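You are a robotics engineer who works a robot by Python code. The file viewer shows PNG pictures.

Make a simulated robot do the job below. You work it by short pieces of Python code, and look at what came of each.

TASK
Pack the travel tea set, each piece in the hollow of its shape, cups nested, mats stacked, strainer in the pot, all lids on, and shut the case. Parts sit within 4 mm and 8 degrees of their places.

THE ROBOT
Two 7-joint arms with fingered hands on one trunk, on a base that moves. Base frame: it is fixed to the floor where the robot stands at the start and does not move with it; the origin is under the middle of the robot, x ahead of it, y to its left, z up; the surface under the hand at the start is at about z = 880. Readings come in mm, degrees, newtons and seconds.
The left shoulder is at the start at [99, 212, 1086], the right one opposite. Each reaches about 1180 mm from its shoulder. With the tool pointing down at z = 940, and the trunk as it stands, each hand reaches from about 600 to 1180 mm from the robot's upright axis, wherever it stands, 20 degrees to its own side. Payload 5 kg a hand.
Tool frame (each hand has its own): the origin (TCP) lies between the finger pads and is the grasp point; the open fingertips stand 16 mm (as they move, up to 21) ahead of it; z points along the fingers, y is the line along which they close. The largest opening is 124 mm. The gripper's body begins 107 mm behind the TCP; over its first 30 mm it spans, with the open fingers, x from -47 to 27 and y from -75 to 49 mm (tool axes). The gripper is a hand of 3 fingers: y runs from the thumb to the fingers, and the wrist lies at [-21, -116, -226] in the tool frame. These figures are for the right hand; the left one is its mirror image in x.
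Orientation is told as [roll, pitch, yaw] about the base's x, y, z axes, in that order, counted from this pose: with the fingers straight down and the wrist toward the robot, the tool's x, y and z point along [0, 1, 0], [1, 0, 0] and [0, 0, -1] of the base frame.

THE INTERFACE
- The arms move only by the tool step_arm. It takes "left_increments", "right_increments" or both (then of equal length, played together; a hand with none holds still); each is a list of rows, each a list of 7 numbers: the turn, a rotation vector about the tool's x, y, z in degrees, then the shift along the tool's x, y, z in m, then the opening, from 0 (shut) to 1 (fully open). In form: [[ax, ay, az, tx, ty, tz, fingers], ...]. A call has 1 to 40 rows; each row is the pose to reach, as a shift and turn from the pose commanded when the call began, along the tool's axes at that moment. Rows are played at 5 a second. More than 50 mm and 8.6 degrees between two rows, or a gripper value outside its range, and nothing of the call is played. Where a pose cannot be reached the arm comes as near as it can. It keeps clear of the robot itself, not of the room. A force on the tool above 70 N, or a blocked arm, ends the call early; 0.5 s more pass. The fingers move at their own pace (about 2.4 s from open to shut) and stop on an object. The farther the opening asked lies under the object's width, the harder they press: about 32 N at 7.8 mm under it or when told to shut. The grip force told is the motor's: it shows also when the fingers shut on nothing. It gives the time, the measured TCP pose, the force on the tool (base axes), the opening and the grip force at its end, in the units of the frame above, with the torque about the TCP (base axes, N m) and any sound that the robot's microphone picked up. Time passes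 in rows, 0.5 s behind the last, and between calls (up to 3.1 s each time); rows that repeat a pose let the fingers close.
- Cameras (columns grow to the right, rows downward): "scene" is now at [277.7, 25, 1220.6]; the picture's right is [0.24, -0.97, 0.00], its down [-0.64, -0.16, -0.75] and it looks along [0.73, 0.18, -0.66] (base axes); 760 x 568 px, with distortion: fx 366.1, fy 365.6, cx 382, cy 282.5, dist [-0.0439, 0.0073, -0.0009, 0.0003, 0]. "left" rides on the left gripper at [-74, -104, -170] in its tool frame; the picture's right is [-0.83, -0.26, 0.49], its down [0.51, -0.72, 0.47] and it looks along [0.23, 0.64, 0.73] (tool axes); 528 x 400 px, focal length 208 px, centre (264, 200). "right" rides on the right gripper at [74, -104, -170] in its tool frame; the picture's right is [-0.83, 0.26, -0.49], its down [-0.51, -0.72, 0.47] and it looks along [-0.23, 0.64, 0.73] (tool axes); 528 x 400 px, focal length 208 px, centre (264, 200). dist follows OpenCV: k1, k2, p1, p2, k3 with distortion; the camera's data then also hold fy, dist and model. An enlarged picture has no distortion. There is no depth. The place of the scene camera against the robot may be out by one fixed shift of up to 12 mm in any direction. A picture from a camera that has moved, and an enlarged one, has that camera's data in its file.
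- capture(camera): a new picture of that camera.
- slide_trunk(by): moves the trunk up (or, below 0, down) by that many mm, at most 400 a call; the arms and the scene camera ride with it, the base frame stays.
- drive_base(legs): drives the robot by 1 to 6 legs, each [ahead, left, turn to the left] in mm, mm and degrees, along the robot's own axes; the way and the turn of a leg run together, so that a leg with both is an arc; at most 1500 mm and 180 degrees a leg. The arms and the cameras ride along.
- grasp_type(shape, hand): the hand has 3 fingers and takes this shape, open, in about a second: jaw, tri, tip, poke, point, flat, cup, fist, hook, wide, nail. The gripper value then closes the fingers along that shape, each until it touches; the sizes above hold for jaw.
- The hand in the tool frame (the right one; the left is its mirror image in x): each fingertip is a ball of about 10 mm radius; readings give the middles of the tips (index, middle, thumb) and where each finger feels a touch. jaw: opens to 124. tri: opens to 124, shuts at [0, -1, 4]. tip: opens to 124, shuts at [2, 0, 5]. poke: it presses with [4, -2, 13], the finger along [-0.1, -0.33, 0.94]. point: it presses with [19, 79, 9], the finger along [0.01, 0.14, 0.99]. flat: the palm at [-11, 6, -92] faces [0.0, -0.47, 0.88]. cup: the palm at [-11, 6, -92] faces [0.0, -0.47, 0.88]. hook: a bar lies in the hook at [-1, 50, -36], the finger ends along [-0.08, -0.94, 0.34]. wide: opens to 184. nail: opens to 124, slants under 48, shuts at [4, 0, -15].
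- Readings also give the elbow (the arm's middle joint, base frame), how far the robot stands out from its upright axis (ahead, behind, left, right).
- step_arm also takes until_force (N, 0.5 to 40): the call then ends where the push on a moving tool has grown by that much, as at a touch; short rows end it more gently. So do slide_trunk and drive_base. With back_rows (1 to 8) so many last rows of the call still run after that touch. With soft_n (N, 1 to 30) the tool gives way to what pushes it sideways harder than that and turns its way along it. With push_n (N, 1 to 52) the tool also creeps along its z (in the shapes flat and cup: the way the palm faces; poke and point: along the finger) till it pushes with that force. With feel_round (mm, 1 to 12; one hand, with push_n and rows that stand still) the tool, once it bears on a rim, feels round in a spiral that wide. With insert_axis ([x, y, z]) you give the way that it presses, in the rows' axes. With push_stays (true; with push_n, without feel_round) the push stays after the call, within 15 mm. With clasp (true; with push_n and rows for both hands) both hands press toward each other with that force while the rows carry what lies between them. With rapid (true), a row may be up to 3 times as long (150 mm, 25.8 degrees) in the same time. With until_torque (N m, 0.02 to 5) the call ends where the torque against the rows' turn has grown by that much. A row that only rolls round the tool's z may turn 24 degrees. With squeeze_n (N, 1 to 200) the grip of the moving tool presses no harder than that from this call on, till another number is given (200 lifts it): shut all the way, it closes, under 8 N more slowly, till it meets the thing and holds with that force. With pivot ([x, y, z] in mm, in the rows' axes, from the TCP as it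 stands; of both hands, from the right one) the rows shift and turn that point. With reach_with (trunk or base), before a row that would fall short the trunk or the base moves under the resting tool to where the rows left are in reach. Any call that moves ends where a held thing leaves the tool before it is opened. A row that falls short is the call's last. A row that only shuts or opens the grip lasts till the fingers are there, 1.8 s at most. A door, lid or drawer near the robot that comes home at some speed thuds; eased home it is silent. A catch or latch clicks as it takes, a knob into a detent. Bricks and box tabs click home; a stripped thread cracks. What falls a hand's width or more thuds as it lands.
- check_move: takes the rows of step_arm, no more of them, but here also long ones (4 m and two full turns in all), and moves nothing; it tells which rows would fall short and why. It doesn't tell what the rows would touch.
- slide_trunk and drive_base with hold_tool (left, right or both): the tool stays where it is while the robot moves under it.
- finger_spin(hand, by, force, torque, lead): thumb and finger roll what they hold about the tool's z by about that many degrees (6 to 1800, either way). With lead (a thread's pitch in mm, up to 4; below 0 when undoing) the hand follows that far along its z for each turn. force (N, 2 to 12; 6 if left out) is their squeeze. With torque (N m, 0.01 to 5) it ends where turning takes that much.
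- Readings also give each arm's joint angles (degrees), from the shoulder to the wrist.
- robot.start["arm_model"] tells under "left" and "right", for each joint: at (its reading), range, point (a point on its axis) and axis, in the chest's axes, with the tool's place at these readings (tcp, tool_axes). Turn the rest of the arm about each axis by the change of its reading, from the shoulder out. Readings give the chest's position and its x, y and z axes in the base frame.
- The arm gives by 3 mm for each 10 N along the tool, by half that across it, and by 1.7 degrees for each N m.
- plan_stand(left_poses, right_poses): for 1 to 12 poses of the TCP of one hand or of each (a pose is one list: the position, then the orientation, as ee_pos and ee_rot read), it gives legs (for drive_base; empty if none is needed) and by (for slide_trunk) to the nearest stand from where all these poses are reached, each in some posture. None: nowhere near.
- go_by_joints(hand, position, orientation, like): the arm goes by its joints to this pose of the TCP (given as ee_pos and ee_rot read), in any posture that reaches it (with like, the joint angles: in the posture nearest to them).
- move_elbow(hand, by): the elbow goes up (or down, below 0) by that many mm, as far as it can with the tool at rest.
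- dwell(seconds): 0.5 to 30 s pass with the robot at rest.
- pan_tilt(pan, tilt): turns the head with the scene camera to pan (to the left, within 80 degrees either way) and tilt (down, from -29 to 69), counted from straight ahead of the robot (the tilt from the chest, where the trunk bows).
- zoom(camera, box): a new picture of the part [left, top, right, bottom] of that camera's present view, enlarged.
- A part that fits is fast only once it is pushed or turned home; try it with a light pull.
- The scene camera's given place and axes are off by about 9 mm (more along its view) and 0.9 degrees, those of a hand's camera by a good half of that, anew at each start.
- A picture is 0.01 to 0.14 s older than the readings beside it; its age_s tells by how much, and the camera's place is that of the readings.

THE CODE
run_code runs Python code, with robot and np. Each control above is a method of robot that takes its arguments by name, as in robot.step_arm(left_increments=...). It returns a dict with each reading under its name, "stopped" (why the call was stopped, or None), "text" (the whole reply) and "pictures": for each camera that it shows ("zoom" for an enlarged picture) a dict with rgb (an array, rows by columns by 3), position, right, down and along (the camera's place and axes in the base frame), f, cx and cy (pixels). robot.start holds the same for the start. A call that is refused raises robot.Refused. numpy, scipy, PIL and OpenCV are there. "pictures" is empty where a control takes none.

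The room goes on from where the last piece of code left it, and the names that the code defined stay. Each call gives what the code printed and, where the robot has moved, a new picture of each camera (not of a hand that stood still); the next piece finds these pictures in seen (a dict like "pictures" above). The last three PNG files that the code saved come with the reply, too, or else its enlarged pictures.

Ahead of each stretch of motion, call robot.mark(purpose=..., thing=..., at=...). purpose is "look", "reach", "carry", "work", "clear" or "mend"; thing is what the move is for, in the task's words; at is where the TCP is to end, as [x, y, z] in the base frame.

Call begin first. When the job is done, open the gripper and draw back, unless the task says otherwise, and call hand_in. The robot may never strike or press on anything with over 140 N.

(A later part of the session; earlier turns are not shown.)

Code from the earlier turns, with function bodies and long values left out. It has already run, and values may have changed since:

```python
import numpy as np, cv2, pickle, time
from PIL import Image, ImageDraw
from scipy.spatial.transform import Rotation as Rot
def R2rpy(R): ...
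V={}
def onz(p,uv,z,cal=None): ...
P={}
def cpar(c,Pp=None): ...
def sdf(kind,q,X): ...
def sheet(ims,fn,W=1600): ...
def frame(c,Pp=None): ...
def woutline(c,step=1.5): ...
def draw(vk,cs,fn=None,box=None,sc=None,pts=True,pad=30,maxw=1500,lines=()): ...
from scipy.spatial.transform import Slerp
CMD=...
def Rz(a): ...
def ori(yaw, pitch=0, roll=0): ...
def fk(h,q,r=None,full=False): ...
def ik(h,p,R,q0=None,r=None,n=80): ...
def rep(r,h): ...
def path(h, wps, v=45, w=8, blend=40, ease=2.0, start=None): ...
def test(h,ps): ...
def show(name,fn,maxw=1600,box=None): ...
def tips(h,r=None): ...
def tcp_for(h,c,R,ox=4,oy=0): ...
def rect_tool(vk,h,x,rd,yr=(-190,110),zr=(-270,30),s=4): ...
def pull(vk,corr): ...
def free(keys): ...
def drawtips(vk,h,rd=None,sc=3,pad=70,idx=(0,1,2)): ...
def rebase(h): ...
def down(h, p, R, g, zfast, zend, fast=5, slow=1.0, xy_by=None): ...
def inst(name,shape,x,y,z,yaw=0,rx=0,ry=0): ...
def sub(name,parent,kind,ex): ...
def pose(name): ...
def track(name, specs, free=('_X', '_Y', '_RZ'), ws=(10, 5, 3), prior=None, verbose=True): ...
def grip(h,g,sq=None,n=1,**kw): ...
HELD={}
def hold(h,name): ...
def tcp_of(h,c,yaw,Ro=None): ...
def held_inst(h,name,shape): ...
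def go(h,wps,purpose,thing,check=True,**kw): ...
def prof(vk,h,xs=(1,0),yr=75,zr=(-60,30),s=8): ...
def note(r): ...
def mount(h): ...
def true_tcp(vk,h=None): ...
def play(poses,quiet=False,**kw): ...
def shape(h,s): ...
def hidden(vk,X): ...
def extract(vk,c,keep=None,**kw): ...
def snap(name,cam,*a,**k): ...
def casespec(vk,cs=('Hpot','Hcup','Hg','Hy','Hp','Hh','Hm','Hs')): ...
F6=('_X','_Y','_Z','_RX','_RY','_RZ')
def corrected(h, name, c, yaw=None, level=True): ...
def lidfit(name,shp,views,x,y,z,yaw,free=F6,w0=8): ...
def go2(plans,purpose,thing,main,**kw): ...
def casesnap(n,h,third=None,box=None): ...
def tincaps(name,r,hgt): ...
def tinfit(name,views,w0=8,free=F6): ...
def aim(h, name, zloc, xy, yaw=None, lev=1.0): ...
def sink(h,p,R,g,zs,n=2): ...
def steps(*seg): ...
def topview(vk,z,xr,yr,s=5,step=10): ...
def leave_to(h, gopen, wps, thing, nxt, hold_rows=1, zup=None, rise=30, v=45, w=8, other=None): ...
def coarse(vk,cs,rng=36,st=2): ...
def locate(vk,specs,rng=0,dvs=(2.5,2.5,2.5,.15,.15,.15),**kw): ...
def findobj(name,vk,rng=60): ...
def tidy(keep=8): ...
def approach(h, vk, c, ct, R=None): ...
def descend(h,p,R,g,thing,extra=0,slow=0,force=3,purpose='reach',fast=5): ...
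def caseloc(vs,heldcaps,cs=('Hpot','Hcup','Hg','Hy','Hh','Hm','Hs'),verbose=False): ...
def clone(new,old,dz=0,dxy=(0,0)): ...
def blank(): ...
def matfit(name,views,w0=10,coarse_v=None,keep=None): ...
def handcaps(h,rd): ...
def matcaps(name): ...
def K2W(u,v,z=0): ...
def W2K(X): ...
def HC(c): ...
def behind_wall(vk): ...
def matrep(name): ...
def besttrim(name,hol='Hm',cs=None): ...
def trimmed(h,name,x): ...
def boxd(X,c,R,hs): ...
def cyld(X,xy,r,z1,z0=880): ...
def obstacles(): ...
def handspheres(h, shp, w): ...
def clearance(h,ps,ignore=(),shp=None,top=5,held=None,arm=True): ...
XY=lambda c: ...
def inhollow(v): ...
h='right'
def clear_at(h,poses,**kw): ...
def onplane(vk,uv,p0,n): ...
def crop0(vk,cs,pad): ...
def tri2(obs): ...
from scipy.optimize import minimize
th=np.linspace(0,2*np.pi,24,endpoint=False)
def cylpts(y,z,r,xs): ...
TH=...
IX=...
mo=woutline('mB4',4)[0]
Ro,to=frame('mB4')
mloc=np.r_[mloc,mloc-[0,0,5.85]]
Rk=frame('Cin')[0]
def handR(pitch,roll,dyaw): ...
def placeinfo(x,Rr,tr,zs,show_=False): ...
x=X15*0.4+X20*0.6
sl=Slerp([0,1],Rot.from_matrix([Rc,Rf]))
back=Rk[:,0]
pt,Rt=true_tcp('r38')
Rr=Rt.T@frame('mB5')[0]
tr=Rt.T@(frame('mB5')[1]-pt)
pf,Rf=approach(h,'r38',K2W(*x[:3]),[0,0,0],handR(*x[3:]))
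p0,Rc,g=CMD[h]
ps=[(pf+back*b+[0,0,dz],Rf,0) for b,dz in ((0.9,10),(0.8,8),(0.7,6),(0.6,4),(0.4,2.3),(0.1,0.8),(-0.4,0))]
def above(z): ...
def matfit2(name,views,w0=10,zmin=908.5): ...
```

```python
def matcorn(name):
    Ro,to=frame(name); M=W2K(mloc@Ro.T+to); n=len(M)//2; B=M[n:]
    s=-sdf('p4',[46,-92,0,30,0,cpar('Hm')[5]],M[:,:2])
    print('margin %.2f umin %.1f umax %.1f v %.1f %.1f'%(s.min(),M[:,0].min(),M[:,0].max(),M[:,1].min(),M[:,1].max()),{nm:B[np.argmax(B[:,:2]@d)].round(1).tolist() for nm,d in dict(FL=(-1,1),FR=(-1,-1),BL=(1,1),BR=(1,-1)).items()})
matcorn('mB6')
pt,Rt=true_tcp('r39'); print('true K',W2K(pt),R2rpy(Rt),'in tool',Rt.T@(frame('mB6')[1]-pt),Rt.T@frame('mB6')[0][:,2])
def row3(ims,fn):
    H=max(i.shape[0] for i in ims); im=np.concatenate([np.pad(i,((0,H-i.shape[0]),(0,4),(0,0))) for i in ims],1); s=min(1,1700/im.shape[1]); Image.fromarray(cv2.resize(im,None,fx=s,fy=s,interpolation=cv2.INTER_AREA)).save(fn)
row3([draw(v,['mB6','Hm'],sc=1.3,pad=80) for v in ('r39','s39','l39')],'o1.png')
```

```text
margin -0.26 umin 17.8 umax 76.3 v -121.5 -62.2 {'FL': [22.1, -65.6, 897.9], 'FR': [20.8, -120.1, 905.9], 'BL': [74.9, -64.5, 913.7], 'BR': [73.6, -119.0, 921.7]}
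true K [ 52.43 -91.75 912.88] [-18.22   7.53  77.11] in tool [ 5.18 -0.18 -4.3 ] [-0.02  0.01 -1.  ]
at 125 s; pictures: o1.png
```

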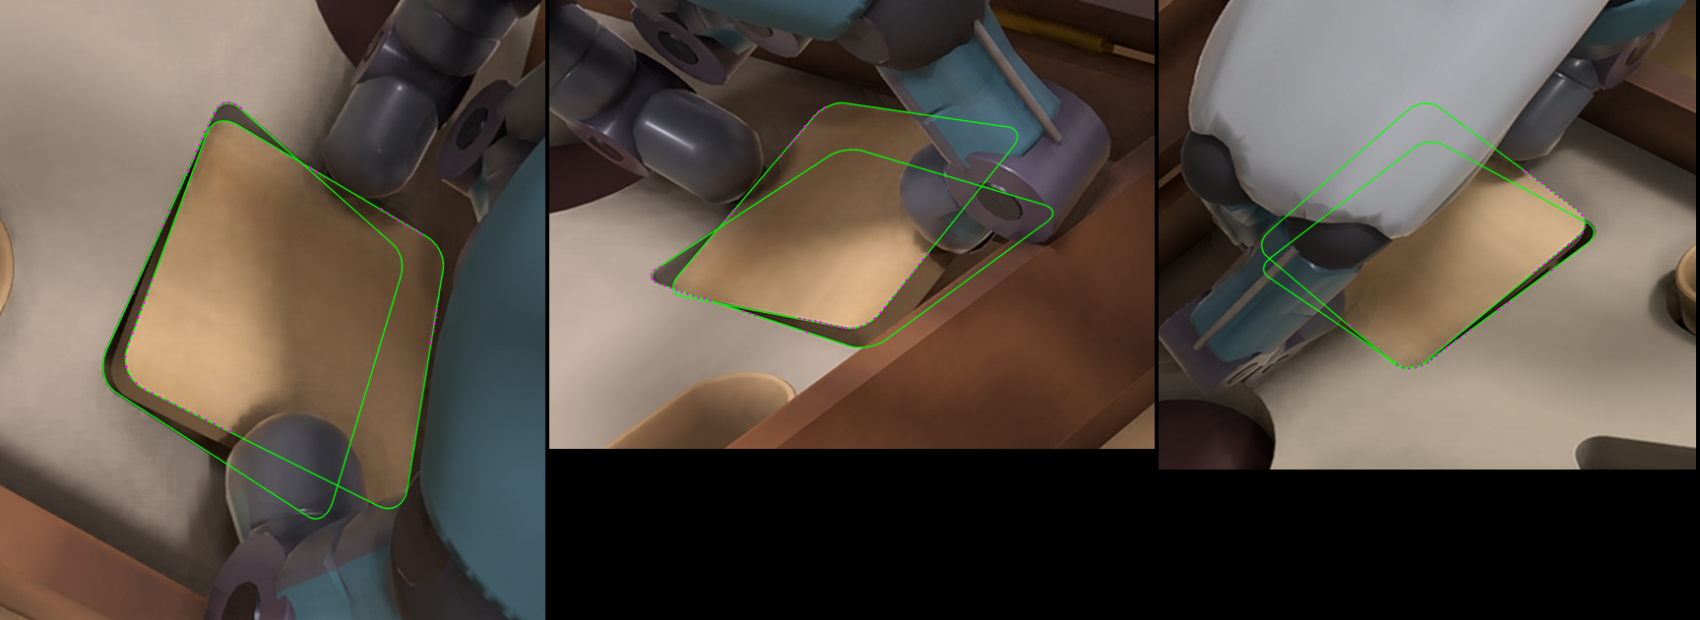

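```python
p0,Rc,g=CMD[h]; lft=Rk[:,1]
pa=p0-back*2.9-lft*0.2+[0,0,0.5]
ps=[(p0-back*1.6+[0,0,0.4],Rc,0),(pa,Rc,0),(pa,Rc,0),(pa+[0,0,3.5],Rc,55.5/124),(pa+[0,0,7],Rc,55.5/124)]
r=play({h:ps})
casesnap(40,'right',[330,100,500,230])
caseloc(['r40','s40','l40'],[])
inst('mB8','mat',*HC('Hm'),900.3,P['K_RZ'])
row3([draw(v,['mB8','Hm'],pts=False,sc=1.3,pad=80) for v in ('r40','s40','l40')],'o2.png')
```

```text
t=126.5 stop=None | right pos [725.3 361.6 920.8] rot [-18.2   7.6  77.2] F [-0.5 -0.1  0.7] T [ 0.02  0.02 -0.01] w 54.1 gf 0.1
    right_fingertips: [[2.1, 37.2, -7.6], [-12.6, -5.1, -64.6], [-0.5, -37.3, -10.0]]
    right joints allow a turn about the tool's z of: [110.0, -70.0]
    off cmd [ 0.45 -1.36 -0.76] [-0.12  0.01 -0.1 ]
r40 [-0.6  -0.47 -0.8  -0.04 -0.03  0.09] 715 mad 0.17
s40 [ 0.    0.01 -0.28  0.01  0.01 -0.01] 1005 mad 0.17
l40 [-0.79 -0.84 -0.5   0.06 -0.04 -0.05] 666 mad 0.13
at 126 s; pictures: scene, right, o2.png
```

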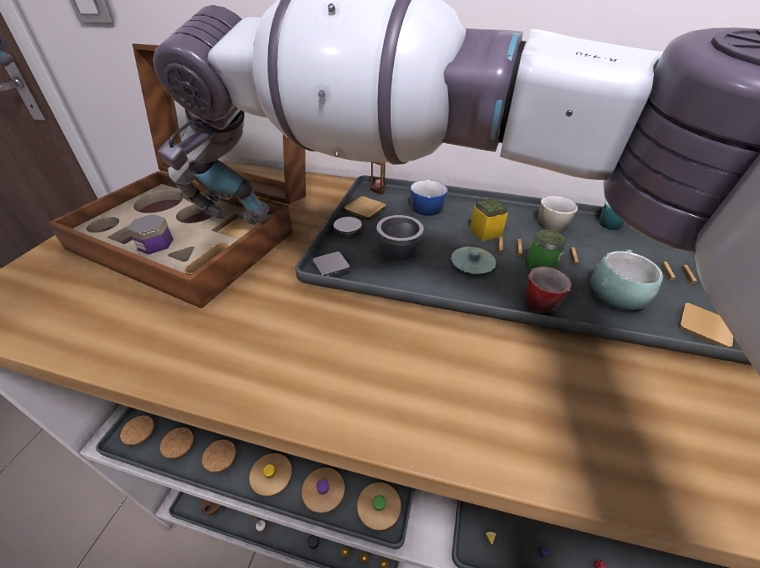

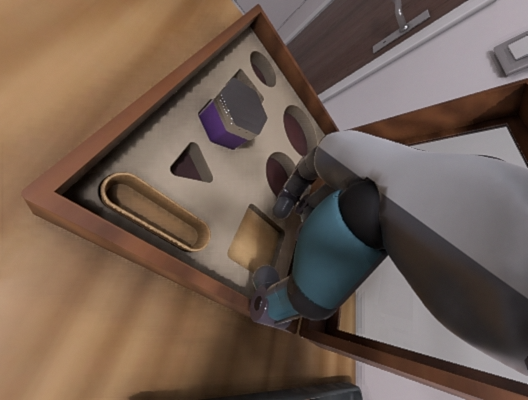

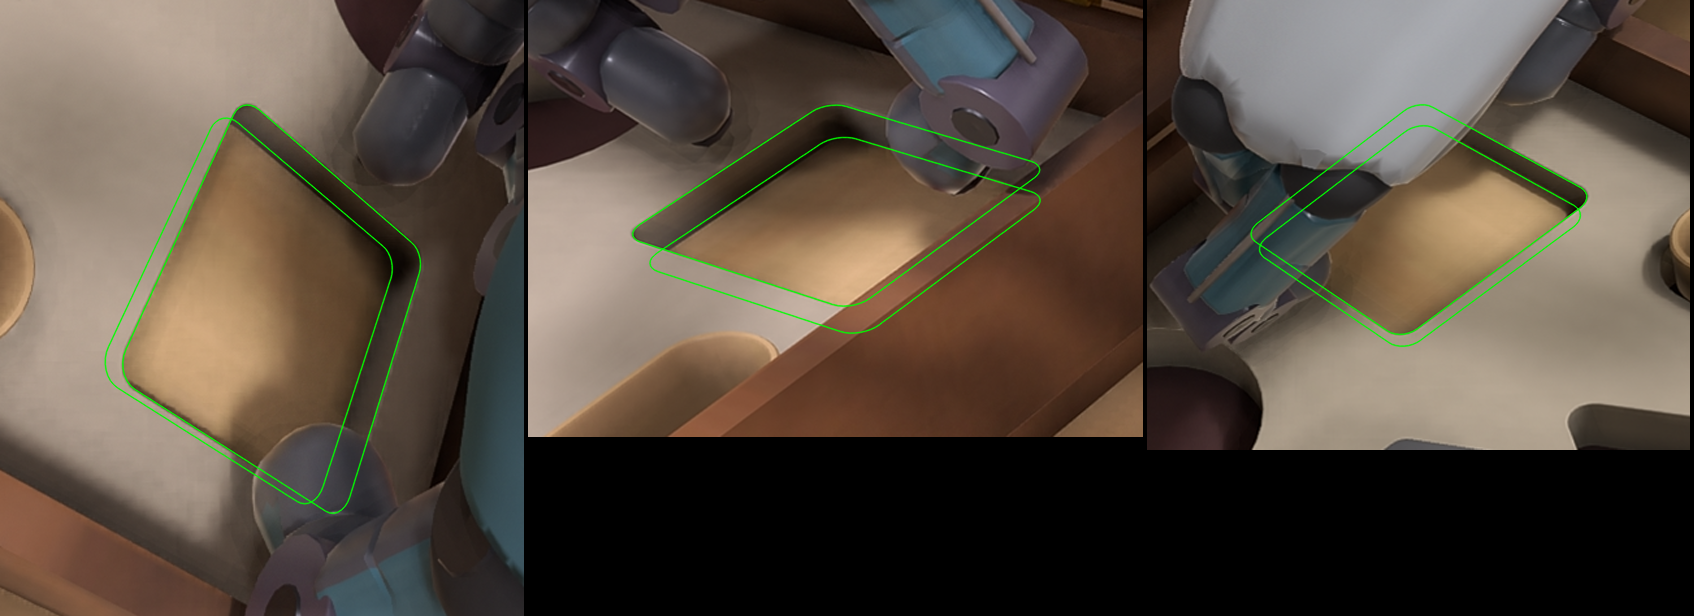

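```python
yw=P['m4_yaw']-90; Rg=ori(yw,0,10); ey=Rg[:,1]
cm=np.array([P['m4_x'],P['m4_y'],P['mat_z']])
pl=cm-Rg@np.array([0.5,-12.5,11])     # landing pose, opening 74
print(pl)
p0,Rc,g0=CMD[h]; gw=74/124
wps=[(p0+[-10,-6,55],ori(74,-3,14),g0,30),(np.array([690,200,1005]),ori(52,0,10),gw,80),(np.r_[pl[:2]+[0,15],990],Rg,gw,55),(pl+[0,0,22],Rg,gw)]
ps=path(h,wps,v=46,w=8,ease=2.5)
d=clearance(h,ps,ignore=('table','foam'),top=7)
if test(h,ps) and d>0:
    robot.mark(purpose='reach',thing='mat',at=[float(a) for a in pl])
    r=play({h:ps})
    snap('r41','right',[20,20,400,400],4); snap('s41','scene',[560,220,760,380],6)
    show('r41','o1.png'); show('s41','o2.png')
```

```text
[ 706.16 -329.96  902.88]
clear: wallR 10 r1 (8, -58, -23) | rimF 13 r20 (0, -52, 14) | rimR 27 r20 (0, 47, 5) | wallB 36 r1 (-6, 54, -17) | pot 40 r16 (0, 50, 14) | gtin 41 r14 (0, 50, 14) | caselid 41 r5 (-6, 53, -11)
20 rows: every row is in reach
t=131.0 stop=None | right pos [ 704.9 -331.9  924.6] rot [-10.1   0.1 -25.3] F [-0.6  0.3 -1.2] T [ 0.   -0.01  0.03] w 71.4 gf 0.1
    right_fingertips: [[-0.3, 46.1, 5.3], [-13.5, -4.3, -56.8], [-0.4, -47.7, 4.5]]
    right joints allow a turn about the tool's z of: [100.0, -240.0]
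    off cmd [-1.26 -1.94 -0.28] [-0.05  0.13 -0.01]
o1.png scale 1
o2.png scale 1
at 131 s; pictures: scene, right, o1.png, o2.png
```

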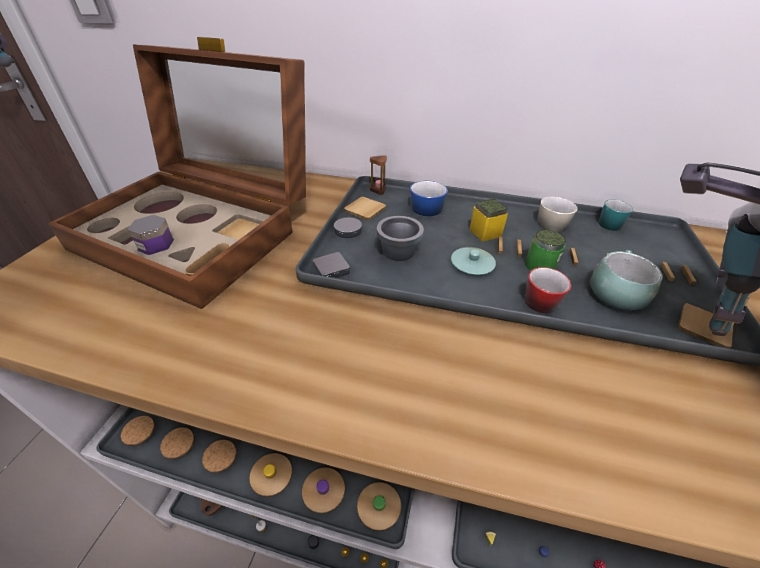

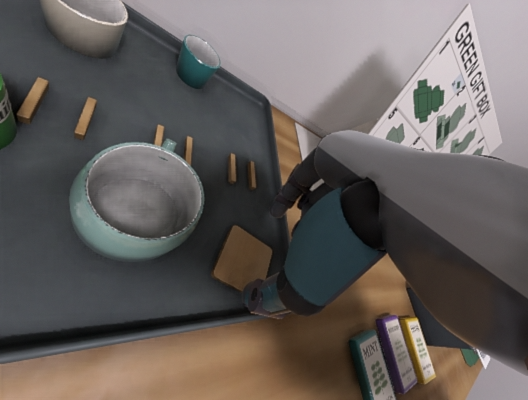

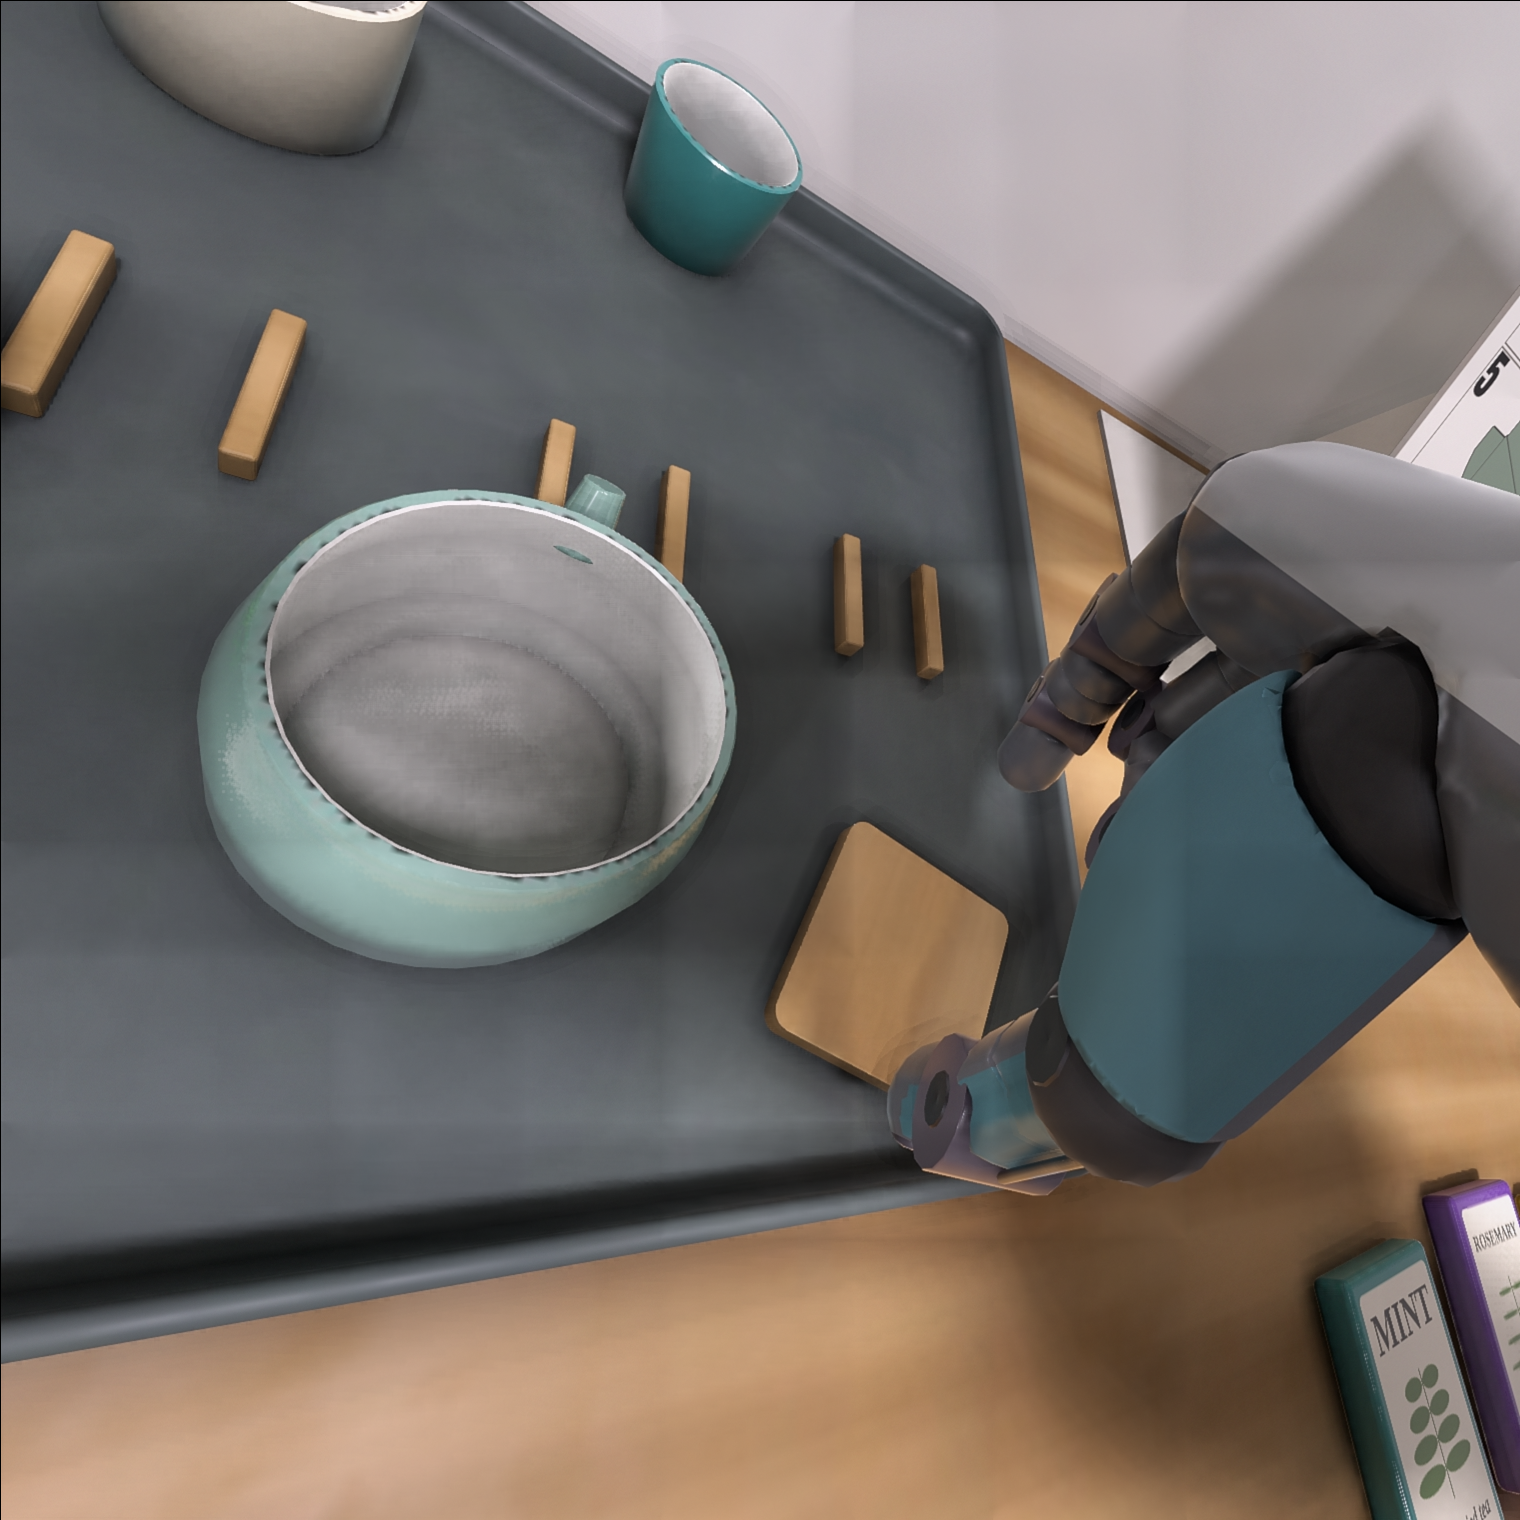

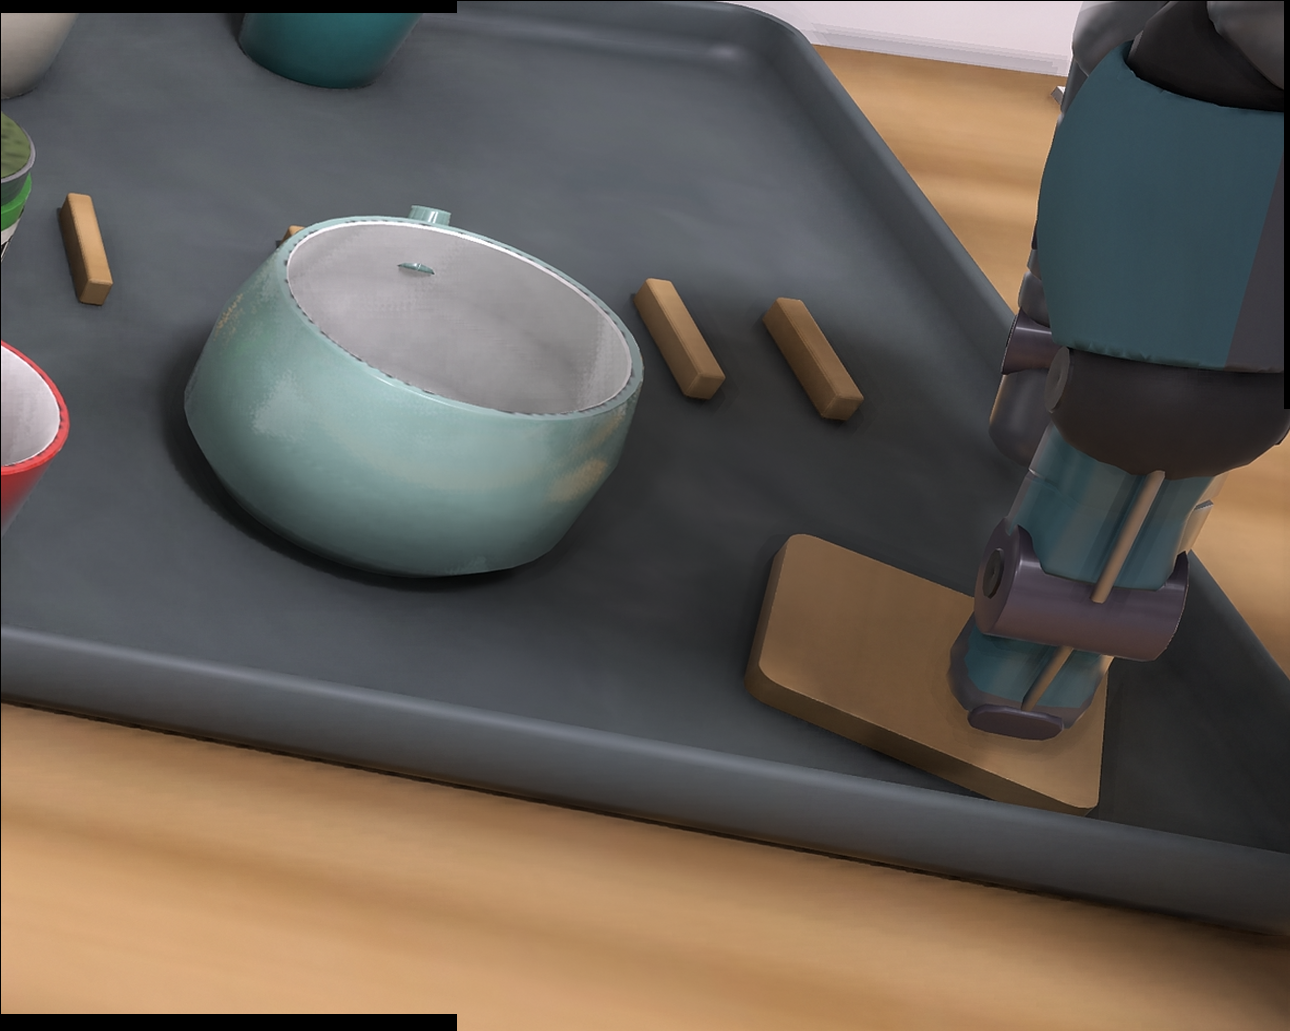

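```python
locate('r41',{'poti':dict(pol=-1),'teali':dict(pol=-1),'m4':{}},rng=20)
locate('s41',{'poti':dict(pol=-1),'m4':{}},dvs=(1,1,1,.05,.05,.05))
inst('mC','mat',P['m4_x'],P['m4_y'],P['mat_z'],P['m4_yaw'])
track('mC',{('r41','mC'):{},('s41','mC'):{}},ws=(5,3))
pt,Rt=true_tcp('r41'); print('true',pt,R2rpy(Rt),'cmd',CMD[h][0],R2rpy(CMD[h][1]))
for z in (899,902):
    print(z,'r41 outer',onz(V['r41'],np.array([[10,1362.],[500,1277],[900,1207]]),z)[:,:2].round(1).tolist(),'crest',onz(V['r41'],np.array([[10,1340.],[500,1256],[880,1190]]),z)[:,:2].round(1).tolist())
    print(z,'s41 inner',onz(V['s41'],np.array([[10,628.],[600,735],[1000,800],[1280,850]]),z)[:,:2].round(1).tolist())
print('floor edge r41',onz(V['r41'],np.array([[10,1262.],[500,1190],[850,1140]]),886.1)[:,:2].round(1).tolist())
print('bottom s41',onz(V['s41'],np.array([[10,700.],[600,802],[1280,930]]),882)[:,:2].round(1).tolist())
```

```text
dv r41 [-0.8   0.3   0.9   0.14  0.11  0.05] ('r41', 'poti') 29 med 0.39 mad 1.60 | ('r41', 'teali') 76 med 0.01 mad 0.08 | ('r41', 'm4') 120 med 0.07 mad 0.08 | 
dv s41 [-0.26  0.05 -0.24 -0.01  0.   -0.02] ('s41', 'poti') 28 med -0.77 mad 1.71 | ('s41', 'm4') 120 med -0.06 mad 0.17 | 
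mC [ 694.23 -325.89  891.96    0.      0.     64.72] sd {'_X': 0.05, '_Y': 0.04, '_RZ': 0.14} ('r41', 'mC') 120 med 0.07 mad 0.08 | ('s41', 'mC') 120 med -0.10 mad 0.16 | 
true [ 705.12 -332.81  924.69] [-10.09   0.02 -25.27] cmd [ 706.16 -329.96  924.88] [-10.     0.   -25.28]
899 r41 outer [[640.8, -182.6], [640.5, -236.9], [640.4, -315.7]] crest [[643.1, -181.9], [643.5, -236.5], [644.2, -310.7]]
899 s41 inner [[646.4, -132.1], [645.9, -244.1], [647.7, -315.6], [647.7, -363.0]]
902 r41 outer [[641.1, -182.8], [640.9, -236.2], [640.7, -313.7]] crest [[643.4, -182.2], [643.8, -235.8], [644.5, -308.7]]
902 s41 inner [[643.1, -130.7], [642.6, -241.7], [644.4, -312.6], [644.4, -359.6]]
floor edge r41 [[651.2, -178.3], [652.8, -238.0], [654.4, -311.3]]
bottom s41 [[642.6, -137.2], [644.4, -251.7], [643.5, -371.7]]
at 131 s; pictures: none, as the robot has not moved
```

```python
cm=np.array([P['mC_X'],P['mC_Y'],P['mat_z']])
pl,R=approach(h,'r41',cm,[1.0,-11,11.8],ori(P['mC_RZ']-90,0,10)); print(pl)
p0=CMD[h][0]; d=p0[2]-pl[2]
ps=sink(h,np.r_[pl[:2],p0[2]],R,gw,steps((3,3),(d-3,5),(d,1.5)))
ey=R[:,1]; ez=R[:,2]/-R[2,2]
for w_,f,dz in ((74,3,0),(74,6,0),(69,7.5,2.3),(64.5,8,5.9),(60,8,9.5),(55.5,8,13.0)):
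    ps.append((pl+ey*f+ez*dz,R,w_/124))
r=play({h:ps},until_force=7)
snap('r42','right',[20,20,400,400],4); snap('s42','scene',[560,220,760,380],6)
inst('mC1','mat',*(cm[:2]+ey[:2]*13.5),P['mat_z'],P['mC_RZ'])
locate('r42',{'teali':dict(pol=-1)},dvs=(1,1,1,.05,.05,.05))
findobj('mC1','r42',30)
track('mC1',{('r42','mC1'):{}},ws=(8,5,3))
pt,Rt=true_tcp('r42'); print('true',pt,R2rpy(Rt),'in tool',Rt.T@(frame('mC1')[1]-pt))
row3([draw('r42',['mC1'],pad=120,sc=2),draw('s42',['mC1'],pad=120,sc=1.5)],'o1.png')
```

```text
[ 705.67 -326.78  903.94]
t=133.8 stop=stopped in row 12 (right hand): the force on the tool changed by as much as was asked; the commanded pose now lies on the row's line, as far along as the tool got | right pos [ 711.5 -330.5  902.2] rot [-10.    0.1 -25.2] F [-1.3  0.4  4.9] T [-0.01 -0.02  0.02] w 69.3 gf 7.4
    right_fingertips: [[0.8, 31.2, 1.6], [-13.1, -4.8, -64.2], [1.1, -33.1, 1.2]]
    right_touch: [[3.0, 29.5, 9.0], -, [2.4, -29.7, 8.0]]
    right joints allow a turn about the tool's z of: [100.0, -240.0]
    stopped in row 12 (right hand): the force on the tool changed by as much as was asked; the commanded pose now lies on the row's line, as far along as the tool got
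    off cmd [-0.46 -0.42 -0.06] [-0.03  0.14  0.09]
dv r42 [ 1.2  -0.01 -0.07  0.01  0.01  0.01] ('r42', 'teali') 60 med -0.06 mad 0.09 | 
mC1 [ 711.15 -333.9   891.96    0.      0.     64.51] sd {'_X': 0.08, '_Y': 0.07, '_RZ': 0.2} ('r42', 'mC1') 74 med -0.02 mad 0.08 | 
true [ 712.27 -332.03  901.39] [-10.02   0.08 -25.23] in tool [-0.49 -0.2   9.67]
at 134 s; pictures: scene, right, o1.png
```

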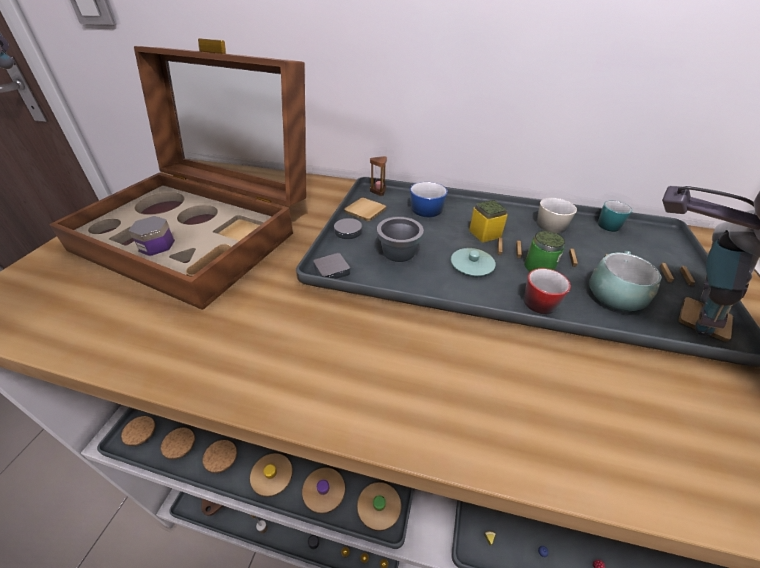

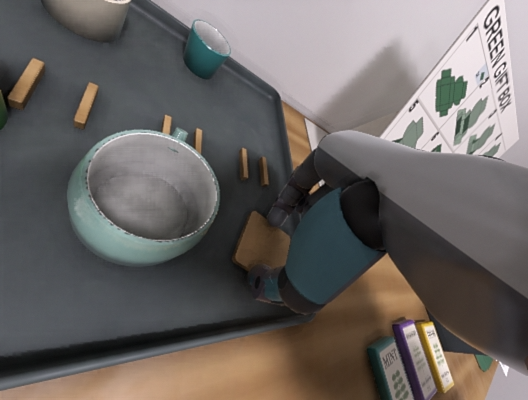

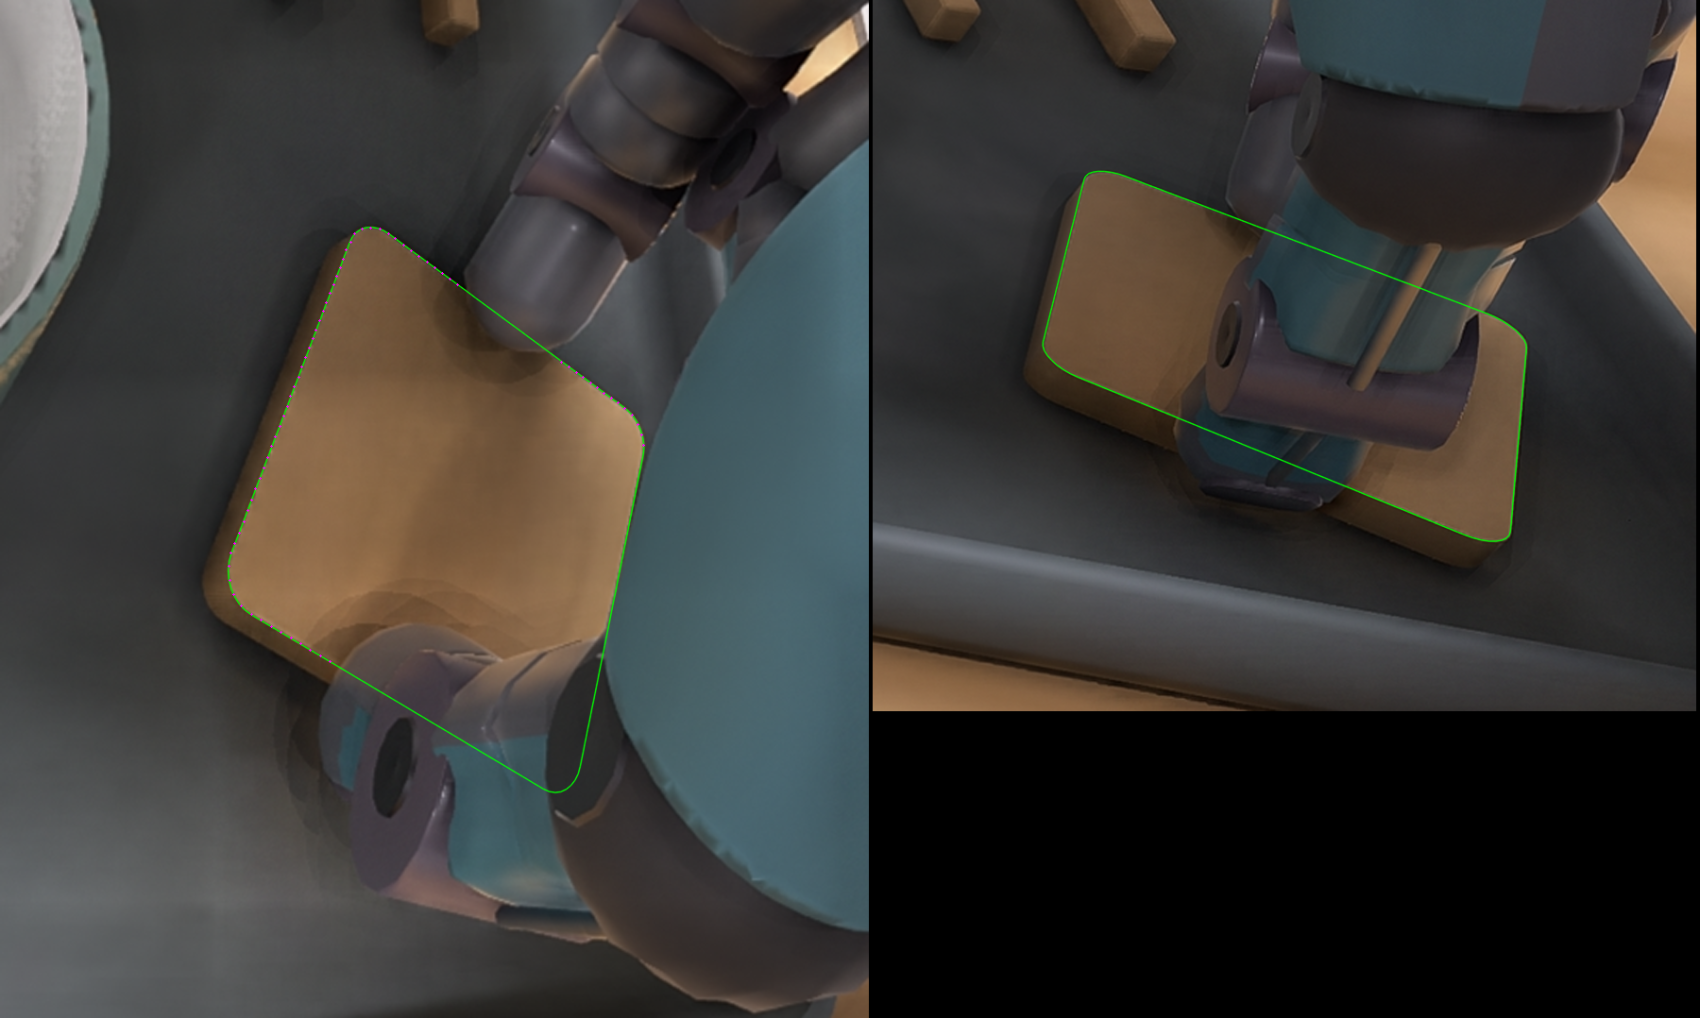

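```python
cm=np.array([P['mC1_X'],P['mC1_Y'],P['mat_z']])
p0,Rc,g=CMD[h]
pl,R=approach(h,'r42',cm,[1.5,-0.4,-2.3],ori(P['mC1_RZ']-90,0,10)); print(pl,p0)
gl=55.5/124
ps=[(p0+[0,0,2.5],Rc,gl),(p0+[0,0,2.5],Rc,gl)]+[(np.r_[pl[:2],z],R,gl) for z in (p0[2]-1,p0[2]-4.5,pl[2]+4,pl[2]+2.5)]
r=play({h:ps},until_force=4)
snap('r43','right',[20,20,400,400],4)
locate('r43',{'teali':dict(pol=-1)},dvs=(1,1,1,.05,.05,.05))
clone('mC2','mC1'); track('mC2',{('r43','mC2'):{}},ws=(10,5,3))
pt,Rt=true_tcp('r43'); print('true',pt,R2rpy(Rt),'in tool',Rt.T@(frame('mC2')[1]-pt))
draw('r43',['mC2'],'o2.png',pad=120,sc=1.5)
```

```text
[ 710.4  -333.82  890.81] [ 711.96 -330.08  902.26]
t=134.8 stop=stopped in row 3 (right hand): the held thing left the tool; the commanded pose is now the measured one | right pos [ 711.7 -330.5  902.3] rot [-10.    0.1 -25.2] F [ 0.6 -0.5  1.4] T [0.   0.03 0.02] w 70.0 gf 7.6
    right_fingertips: [[1.5, 33.9, 1.9], [-13.0, -4.0, -66.4], [0.1, -36.2, 1.9]]
    right_touch: [[1.7, 28.0, 9.0], -, [3.7, -35.4, 12.8]]
    right joints allow a turn about the tool's z of: [100.0, -240.0]
    stopped in row 3 (right hand): the held thing left the tool; the commanded pose is now the measured one
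    off cmd [0. 0. 0.] [0. 0. 0.]
dv r43 [ 1.08  0.04 -0.18  0.01  0.01  0.01] ('r43', 'teali') 62 med -0.06 mad 0.11 | 
mC2 [ 711.05 -333.87  891.96    0.      0.     64.65] sd {'_X': 0.08, '_Y': 0.07, '_RZ': 0.2} ('r43', 'mC2') 82 med -0.01 mad 0.07 | 
true [ 712.42 -331.93  901.59] [-10.04   0.09 -25.23] in tool [-0.62 -0.4   9.9 ]
at 135 s; pictures: scene, o2.png
```

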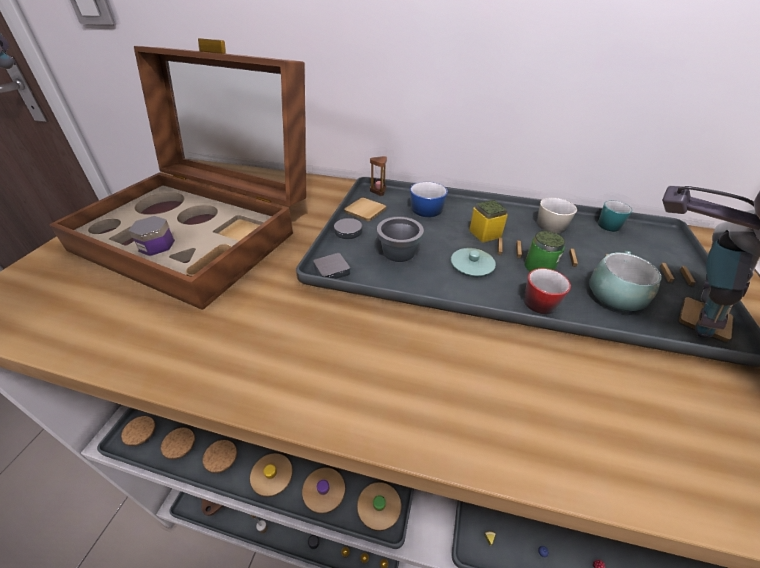

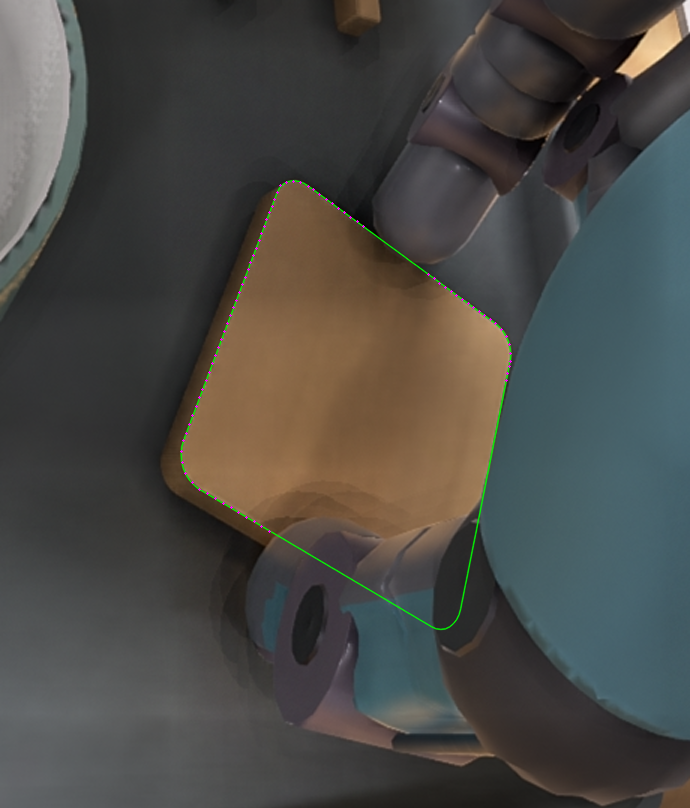

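```python
p0,Rc,g=CMD[h]
pl,R=approach(h,'r43',cm,[1.5,-0.4,-2.3],ori(P['mC1_RZ']-90,0,10)); print(pl,p0)
pu=np.r_[(p0[:2]+pl[:2])/2,p0[2]+9]
ps=[(p0+[0,0,1],Rc,75/124),(p0+[0,0,6],Rc,75/124),(pu,R,75/124),(pu,R,gl)]+[(np.r_[pl[:2],z],R,gl) for z in (pu[2]-3,pu[2]-8,pu[2]-13,pl[2]+4.5,pl[2]+2.5)]
robot.mark(purpose='mend',thing='mat',at=[float(a) for a in pl])
r=play({h:ps},until_force=6)
snap('r44','right',[20,20,400,400],4)
locate('r44',{'teali':dict(pol=-1)},dvs=(1,1,1,.05,.05,.05))
clone('mC3','mC2'); track('mC3',{('r44','mC3'):{}},ws=(10,5,3))
pt,Rt=true_tcp('r44'); print('true',pt,R2rpy(Rt),'in tool',Rt.T@(frame('mC3')[1]-pt))
draw('r44',['mC3'],'o2.png',pad=120,sc=1.5)
```

```text
[ 709.99 -334.33  890.66] [ 711.7 -330.5  902.3]
t=137.9 stop=None | right pos [ 711.5 -334.5  892.2] rot [-10.    0.1 -25.3] F [-0.2  0.3  0.6] T [-0.02  0.01  0.02] w 54.8 gf 0.1
    right_fingertips: [[2.1, 38.3, -8.7], [-12.8, -5.0, -57.0], [1.6, -39.0, -9.8]]
    right joints allow a turn about the tool's z of: [100.0, -240.0]
    off cmd [ 1.51 -0.17 -0.96] [0.   0.1  0.16]
dv r44 [ 0.13 -1.14 -0.56  0.01 -0.    0.  ] ('r44', 'teali') 42 med 0.41 mad 0.58 | 
mC3 [ 712.71 -333.72  891.96    0.      0.     64.67] sd {'_X': 0.09, '_Y': 0.08, '_RZ': 0.24} ('r44', 'mC3') 96 med 0.18 mad 0.20 | 
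true [ 711.37 -335.11  893.94] [-10.09   0.07 -25.28] in tool [2.16 0.62 1.63]
at 138 s; pictures: scene, right, o2.png
```

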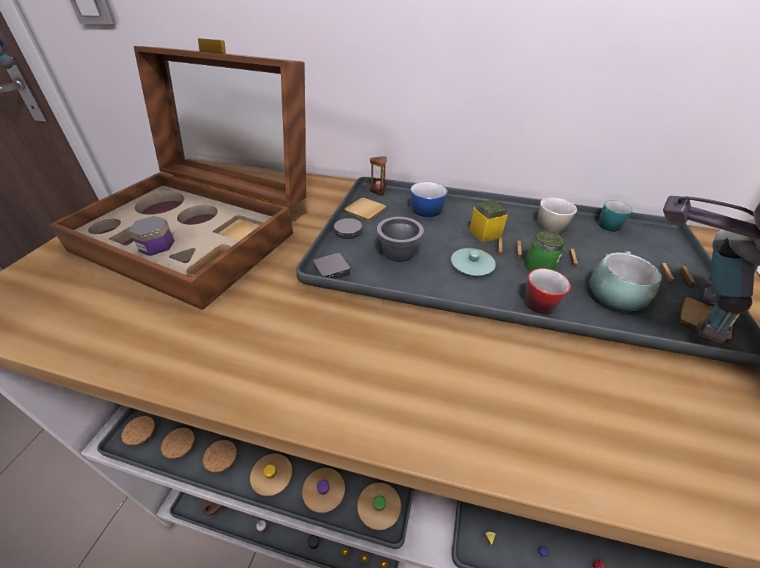

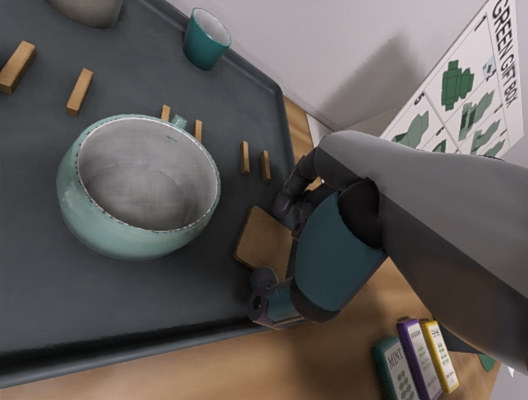

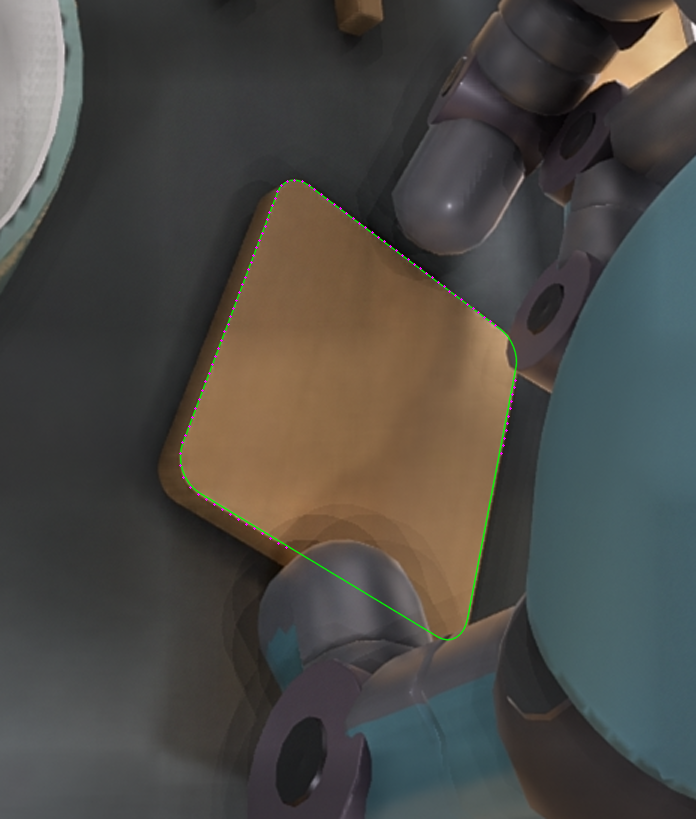

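```python
V['r44']['dv']=np.zeros(6); locate('r44',{'mC2':{}},dvs=(2,2,2,.05,.05,.05))
pt,Rt=true_tcp('r44'); print('true',pt,'in tool',Rt.T@(frame('mC2')[1]-pt))
pl,R=approach(h,'r44',cm,[1.5,-0.4,-2.3],ori(P['mC1_RZ']-90,0,10)); print(pl,CMD[h][0])
robot.mark(purpose='reach',thing='mat',at=[float(a) for a in pl])
r=play({h:[(pl+[0,0,z],R,gl) for z in (1.4,0.6,-0.2,-1,-1.8,-2.6)]},until_force=2.2)
if r['stopped'] and 'force' in r['stopped']:
    p0,Rc,g=CMD[h]
    r=play({h:[(p0+Rc[:,2]*d,Rc,0) for d in (2.5,5,5.8,5.8)]},squeeze_n=13)
    if 49<r['right_gripper_width']<53 and r['right_grasp_force']>10:
        p0,Rc,g=CMD[h]
        robot.mark(purpose='carry',thing='mat',at=[float(a) for a in K2W(46,-92,922)])
        r=play({h:[(p0+[0,0,z],Rc,0) for z in (1.5,3,4.5,6.5,10,15,21)]})
snap('r45','right',[20,20,400,400],4); snap('s45','scene',[560,220,760,380],6)
locate('r45',{'teali':dict(pol=-1)},dvs=(1,1,1,.05,.05,.05))
pt,Rt=true_tcp('r45'); inst('mC4','mat',*(pt+Rt@[2,0,-4.2]),P['mC2_RZ'])
track('mC4',{('r45','mC4'):{}},free=F6,ws=(14,7,3)); print('in tool',Rt.T@(frame('mC4')[1]-pt),Rt.T@frame('mC4')[0][:,2])
row3([draw('r45',['mC4'],pad=120,sc=2),draw('s45',['mC4'],pad=120,sc=1.5)],'o1.png')
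```

```text
dv r44 [ 0.27  0.44  0.32  0.   -0.    0.  ] ('r44', 'mC2') 93 med -0.00 mad 0.09 | 
true [ 710.27 -336.11  892.84] in tool [ 2.48 -0.26  0.45]
[ 710.42 -333.99  890.28] [ 709.99 -334.33  893.16]
t=139.7 stop=stopped in row 6 (right hand): the force on the tool changed by as much as was asked; the commanded pose now lies on the row's line, as far along as the tool got | right pos [ 711.4 -334.2  890.1] rot [ -9.9   0.  -25.6] F [ 0.4 -0.5  1.7] T [-0.01 -0.04 -0.04] w 55.3 gf 0.0
    right_fingertips: [[2.4, 37.7, -7.9], [-12.8, -5.0, -57.0], [1.6, -39.0, -9.8]]
    right_touch: [[5.8, 35.1, 2.8], -, -]
    right joints allow a turn about the tool's z of: [100.0, -240.0]
    stopped in row 6 (right hand): the force on the tool changed by as much as was asked; the commanded pose now lies on the row's line, as far along as the tool got
    off cmd [ 0.98 -0.21  0.  ] [-0.01  0.08  0.06]
t=140.9 stop=None | right pos [ 710.9 -334.6  887. ] rot [ -9.9   0.1 -25.6] F [-0.7  0.7  6.9] T [0.09 0.03 0.  ] w 50.8 gf 12.2
    right_fingertips: [[3.0, 34.5, -11.9], [-13.2, -4.0, -64.8], [2.0, -34.6, -12.3]]
    right_touch: [[-1.5, 29.5, -3.9], -, [1.0, -28.6, -3.7]]
    right joints allow a turn about the tool's z of: [100.0, -240.0]
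    off cmd [0.9  0.28 2.61] [0.03 0.17 0.06]
t=142.8 stop=None | right pos [ 710.1 -334.9  905. ] rot [-10.    0.1 -25.6] F [-0.2 -0.3  0.1] T [0.01 0.01 0.  ] w 51.5 gf 12.8
    right_fingertips: [[3.0, 34.5, -11.9], [-12.5, -3.2, -71.7], [2.5, -35.2, -12.9]]
    right_touch: [[-4.4, 29.1, -2.6], -, [-2.3, -28.4, -0.9]]
    right joints allow a turn about the tool's z of: [100.0, -240.0]
    off cmd [ 0.1  -0.02 -0.39] [-0.06  0.22  0.06]
dv r45 [ 0.26  0.14 -0.37  0.01  0.01  0.01] ('r45', 'teali') 60 med -0.11 mad 0.14 | 
mC4 [ 712.49 -334.32  905.06   -9.35    1.09   64.9 ] sd {'_X': 0.37, '_Y': 0.78, '_Z': 1.03, '_RX': 0.66, '_RY': 0.58, '_RZ': 0.23} ('r45', 'mC4') 68 med 0.02 mad 0.09 | 
in tool [ 2.09  1.5  -0.11] [-0.02 -0.06 -1.  ]
at 143 s; pictures: scene, right, o1.png
```

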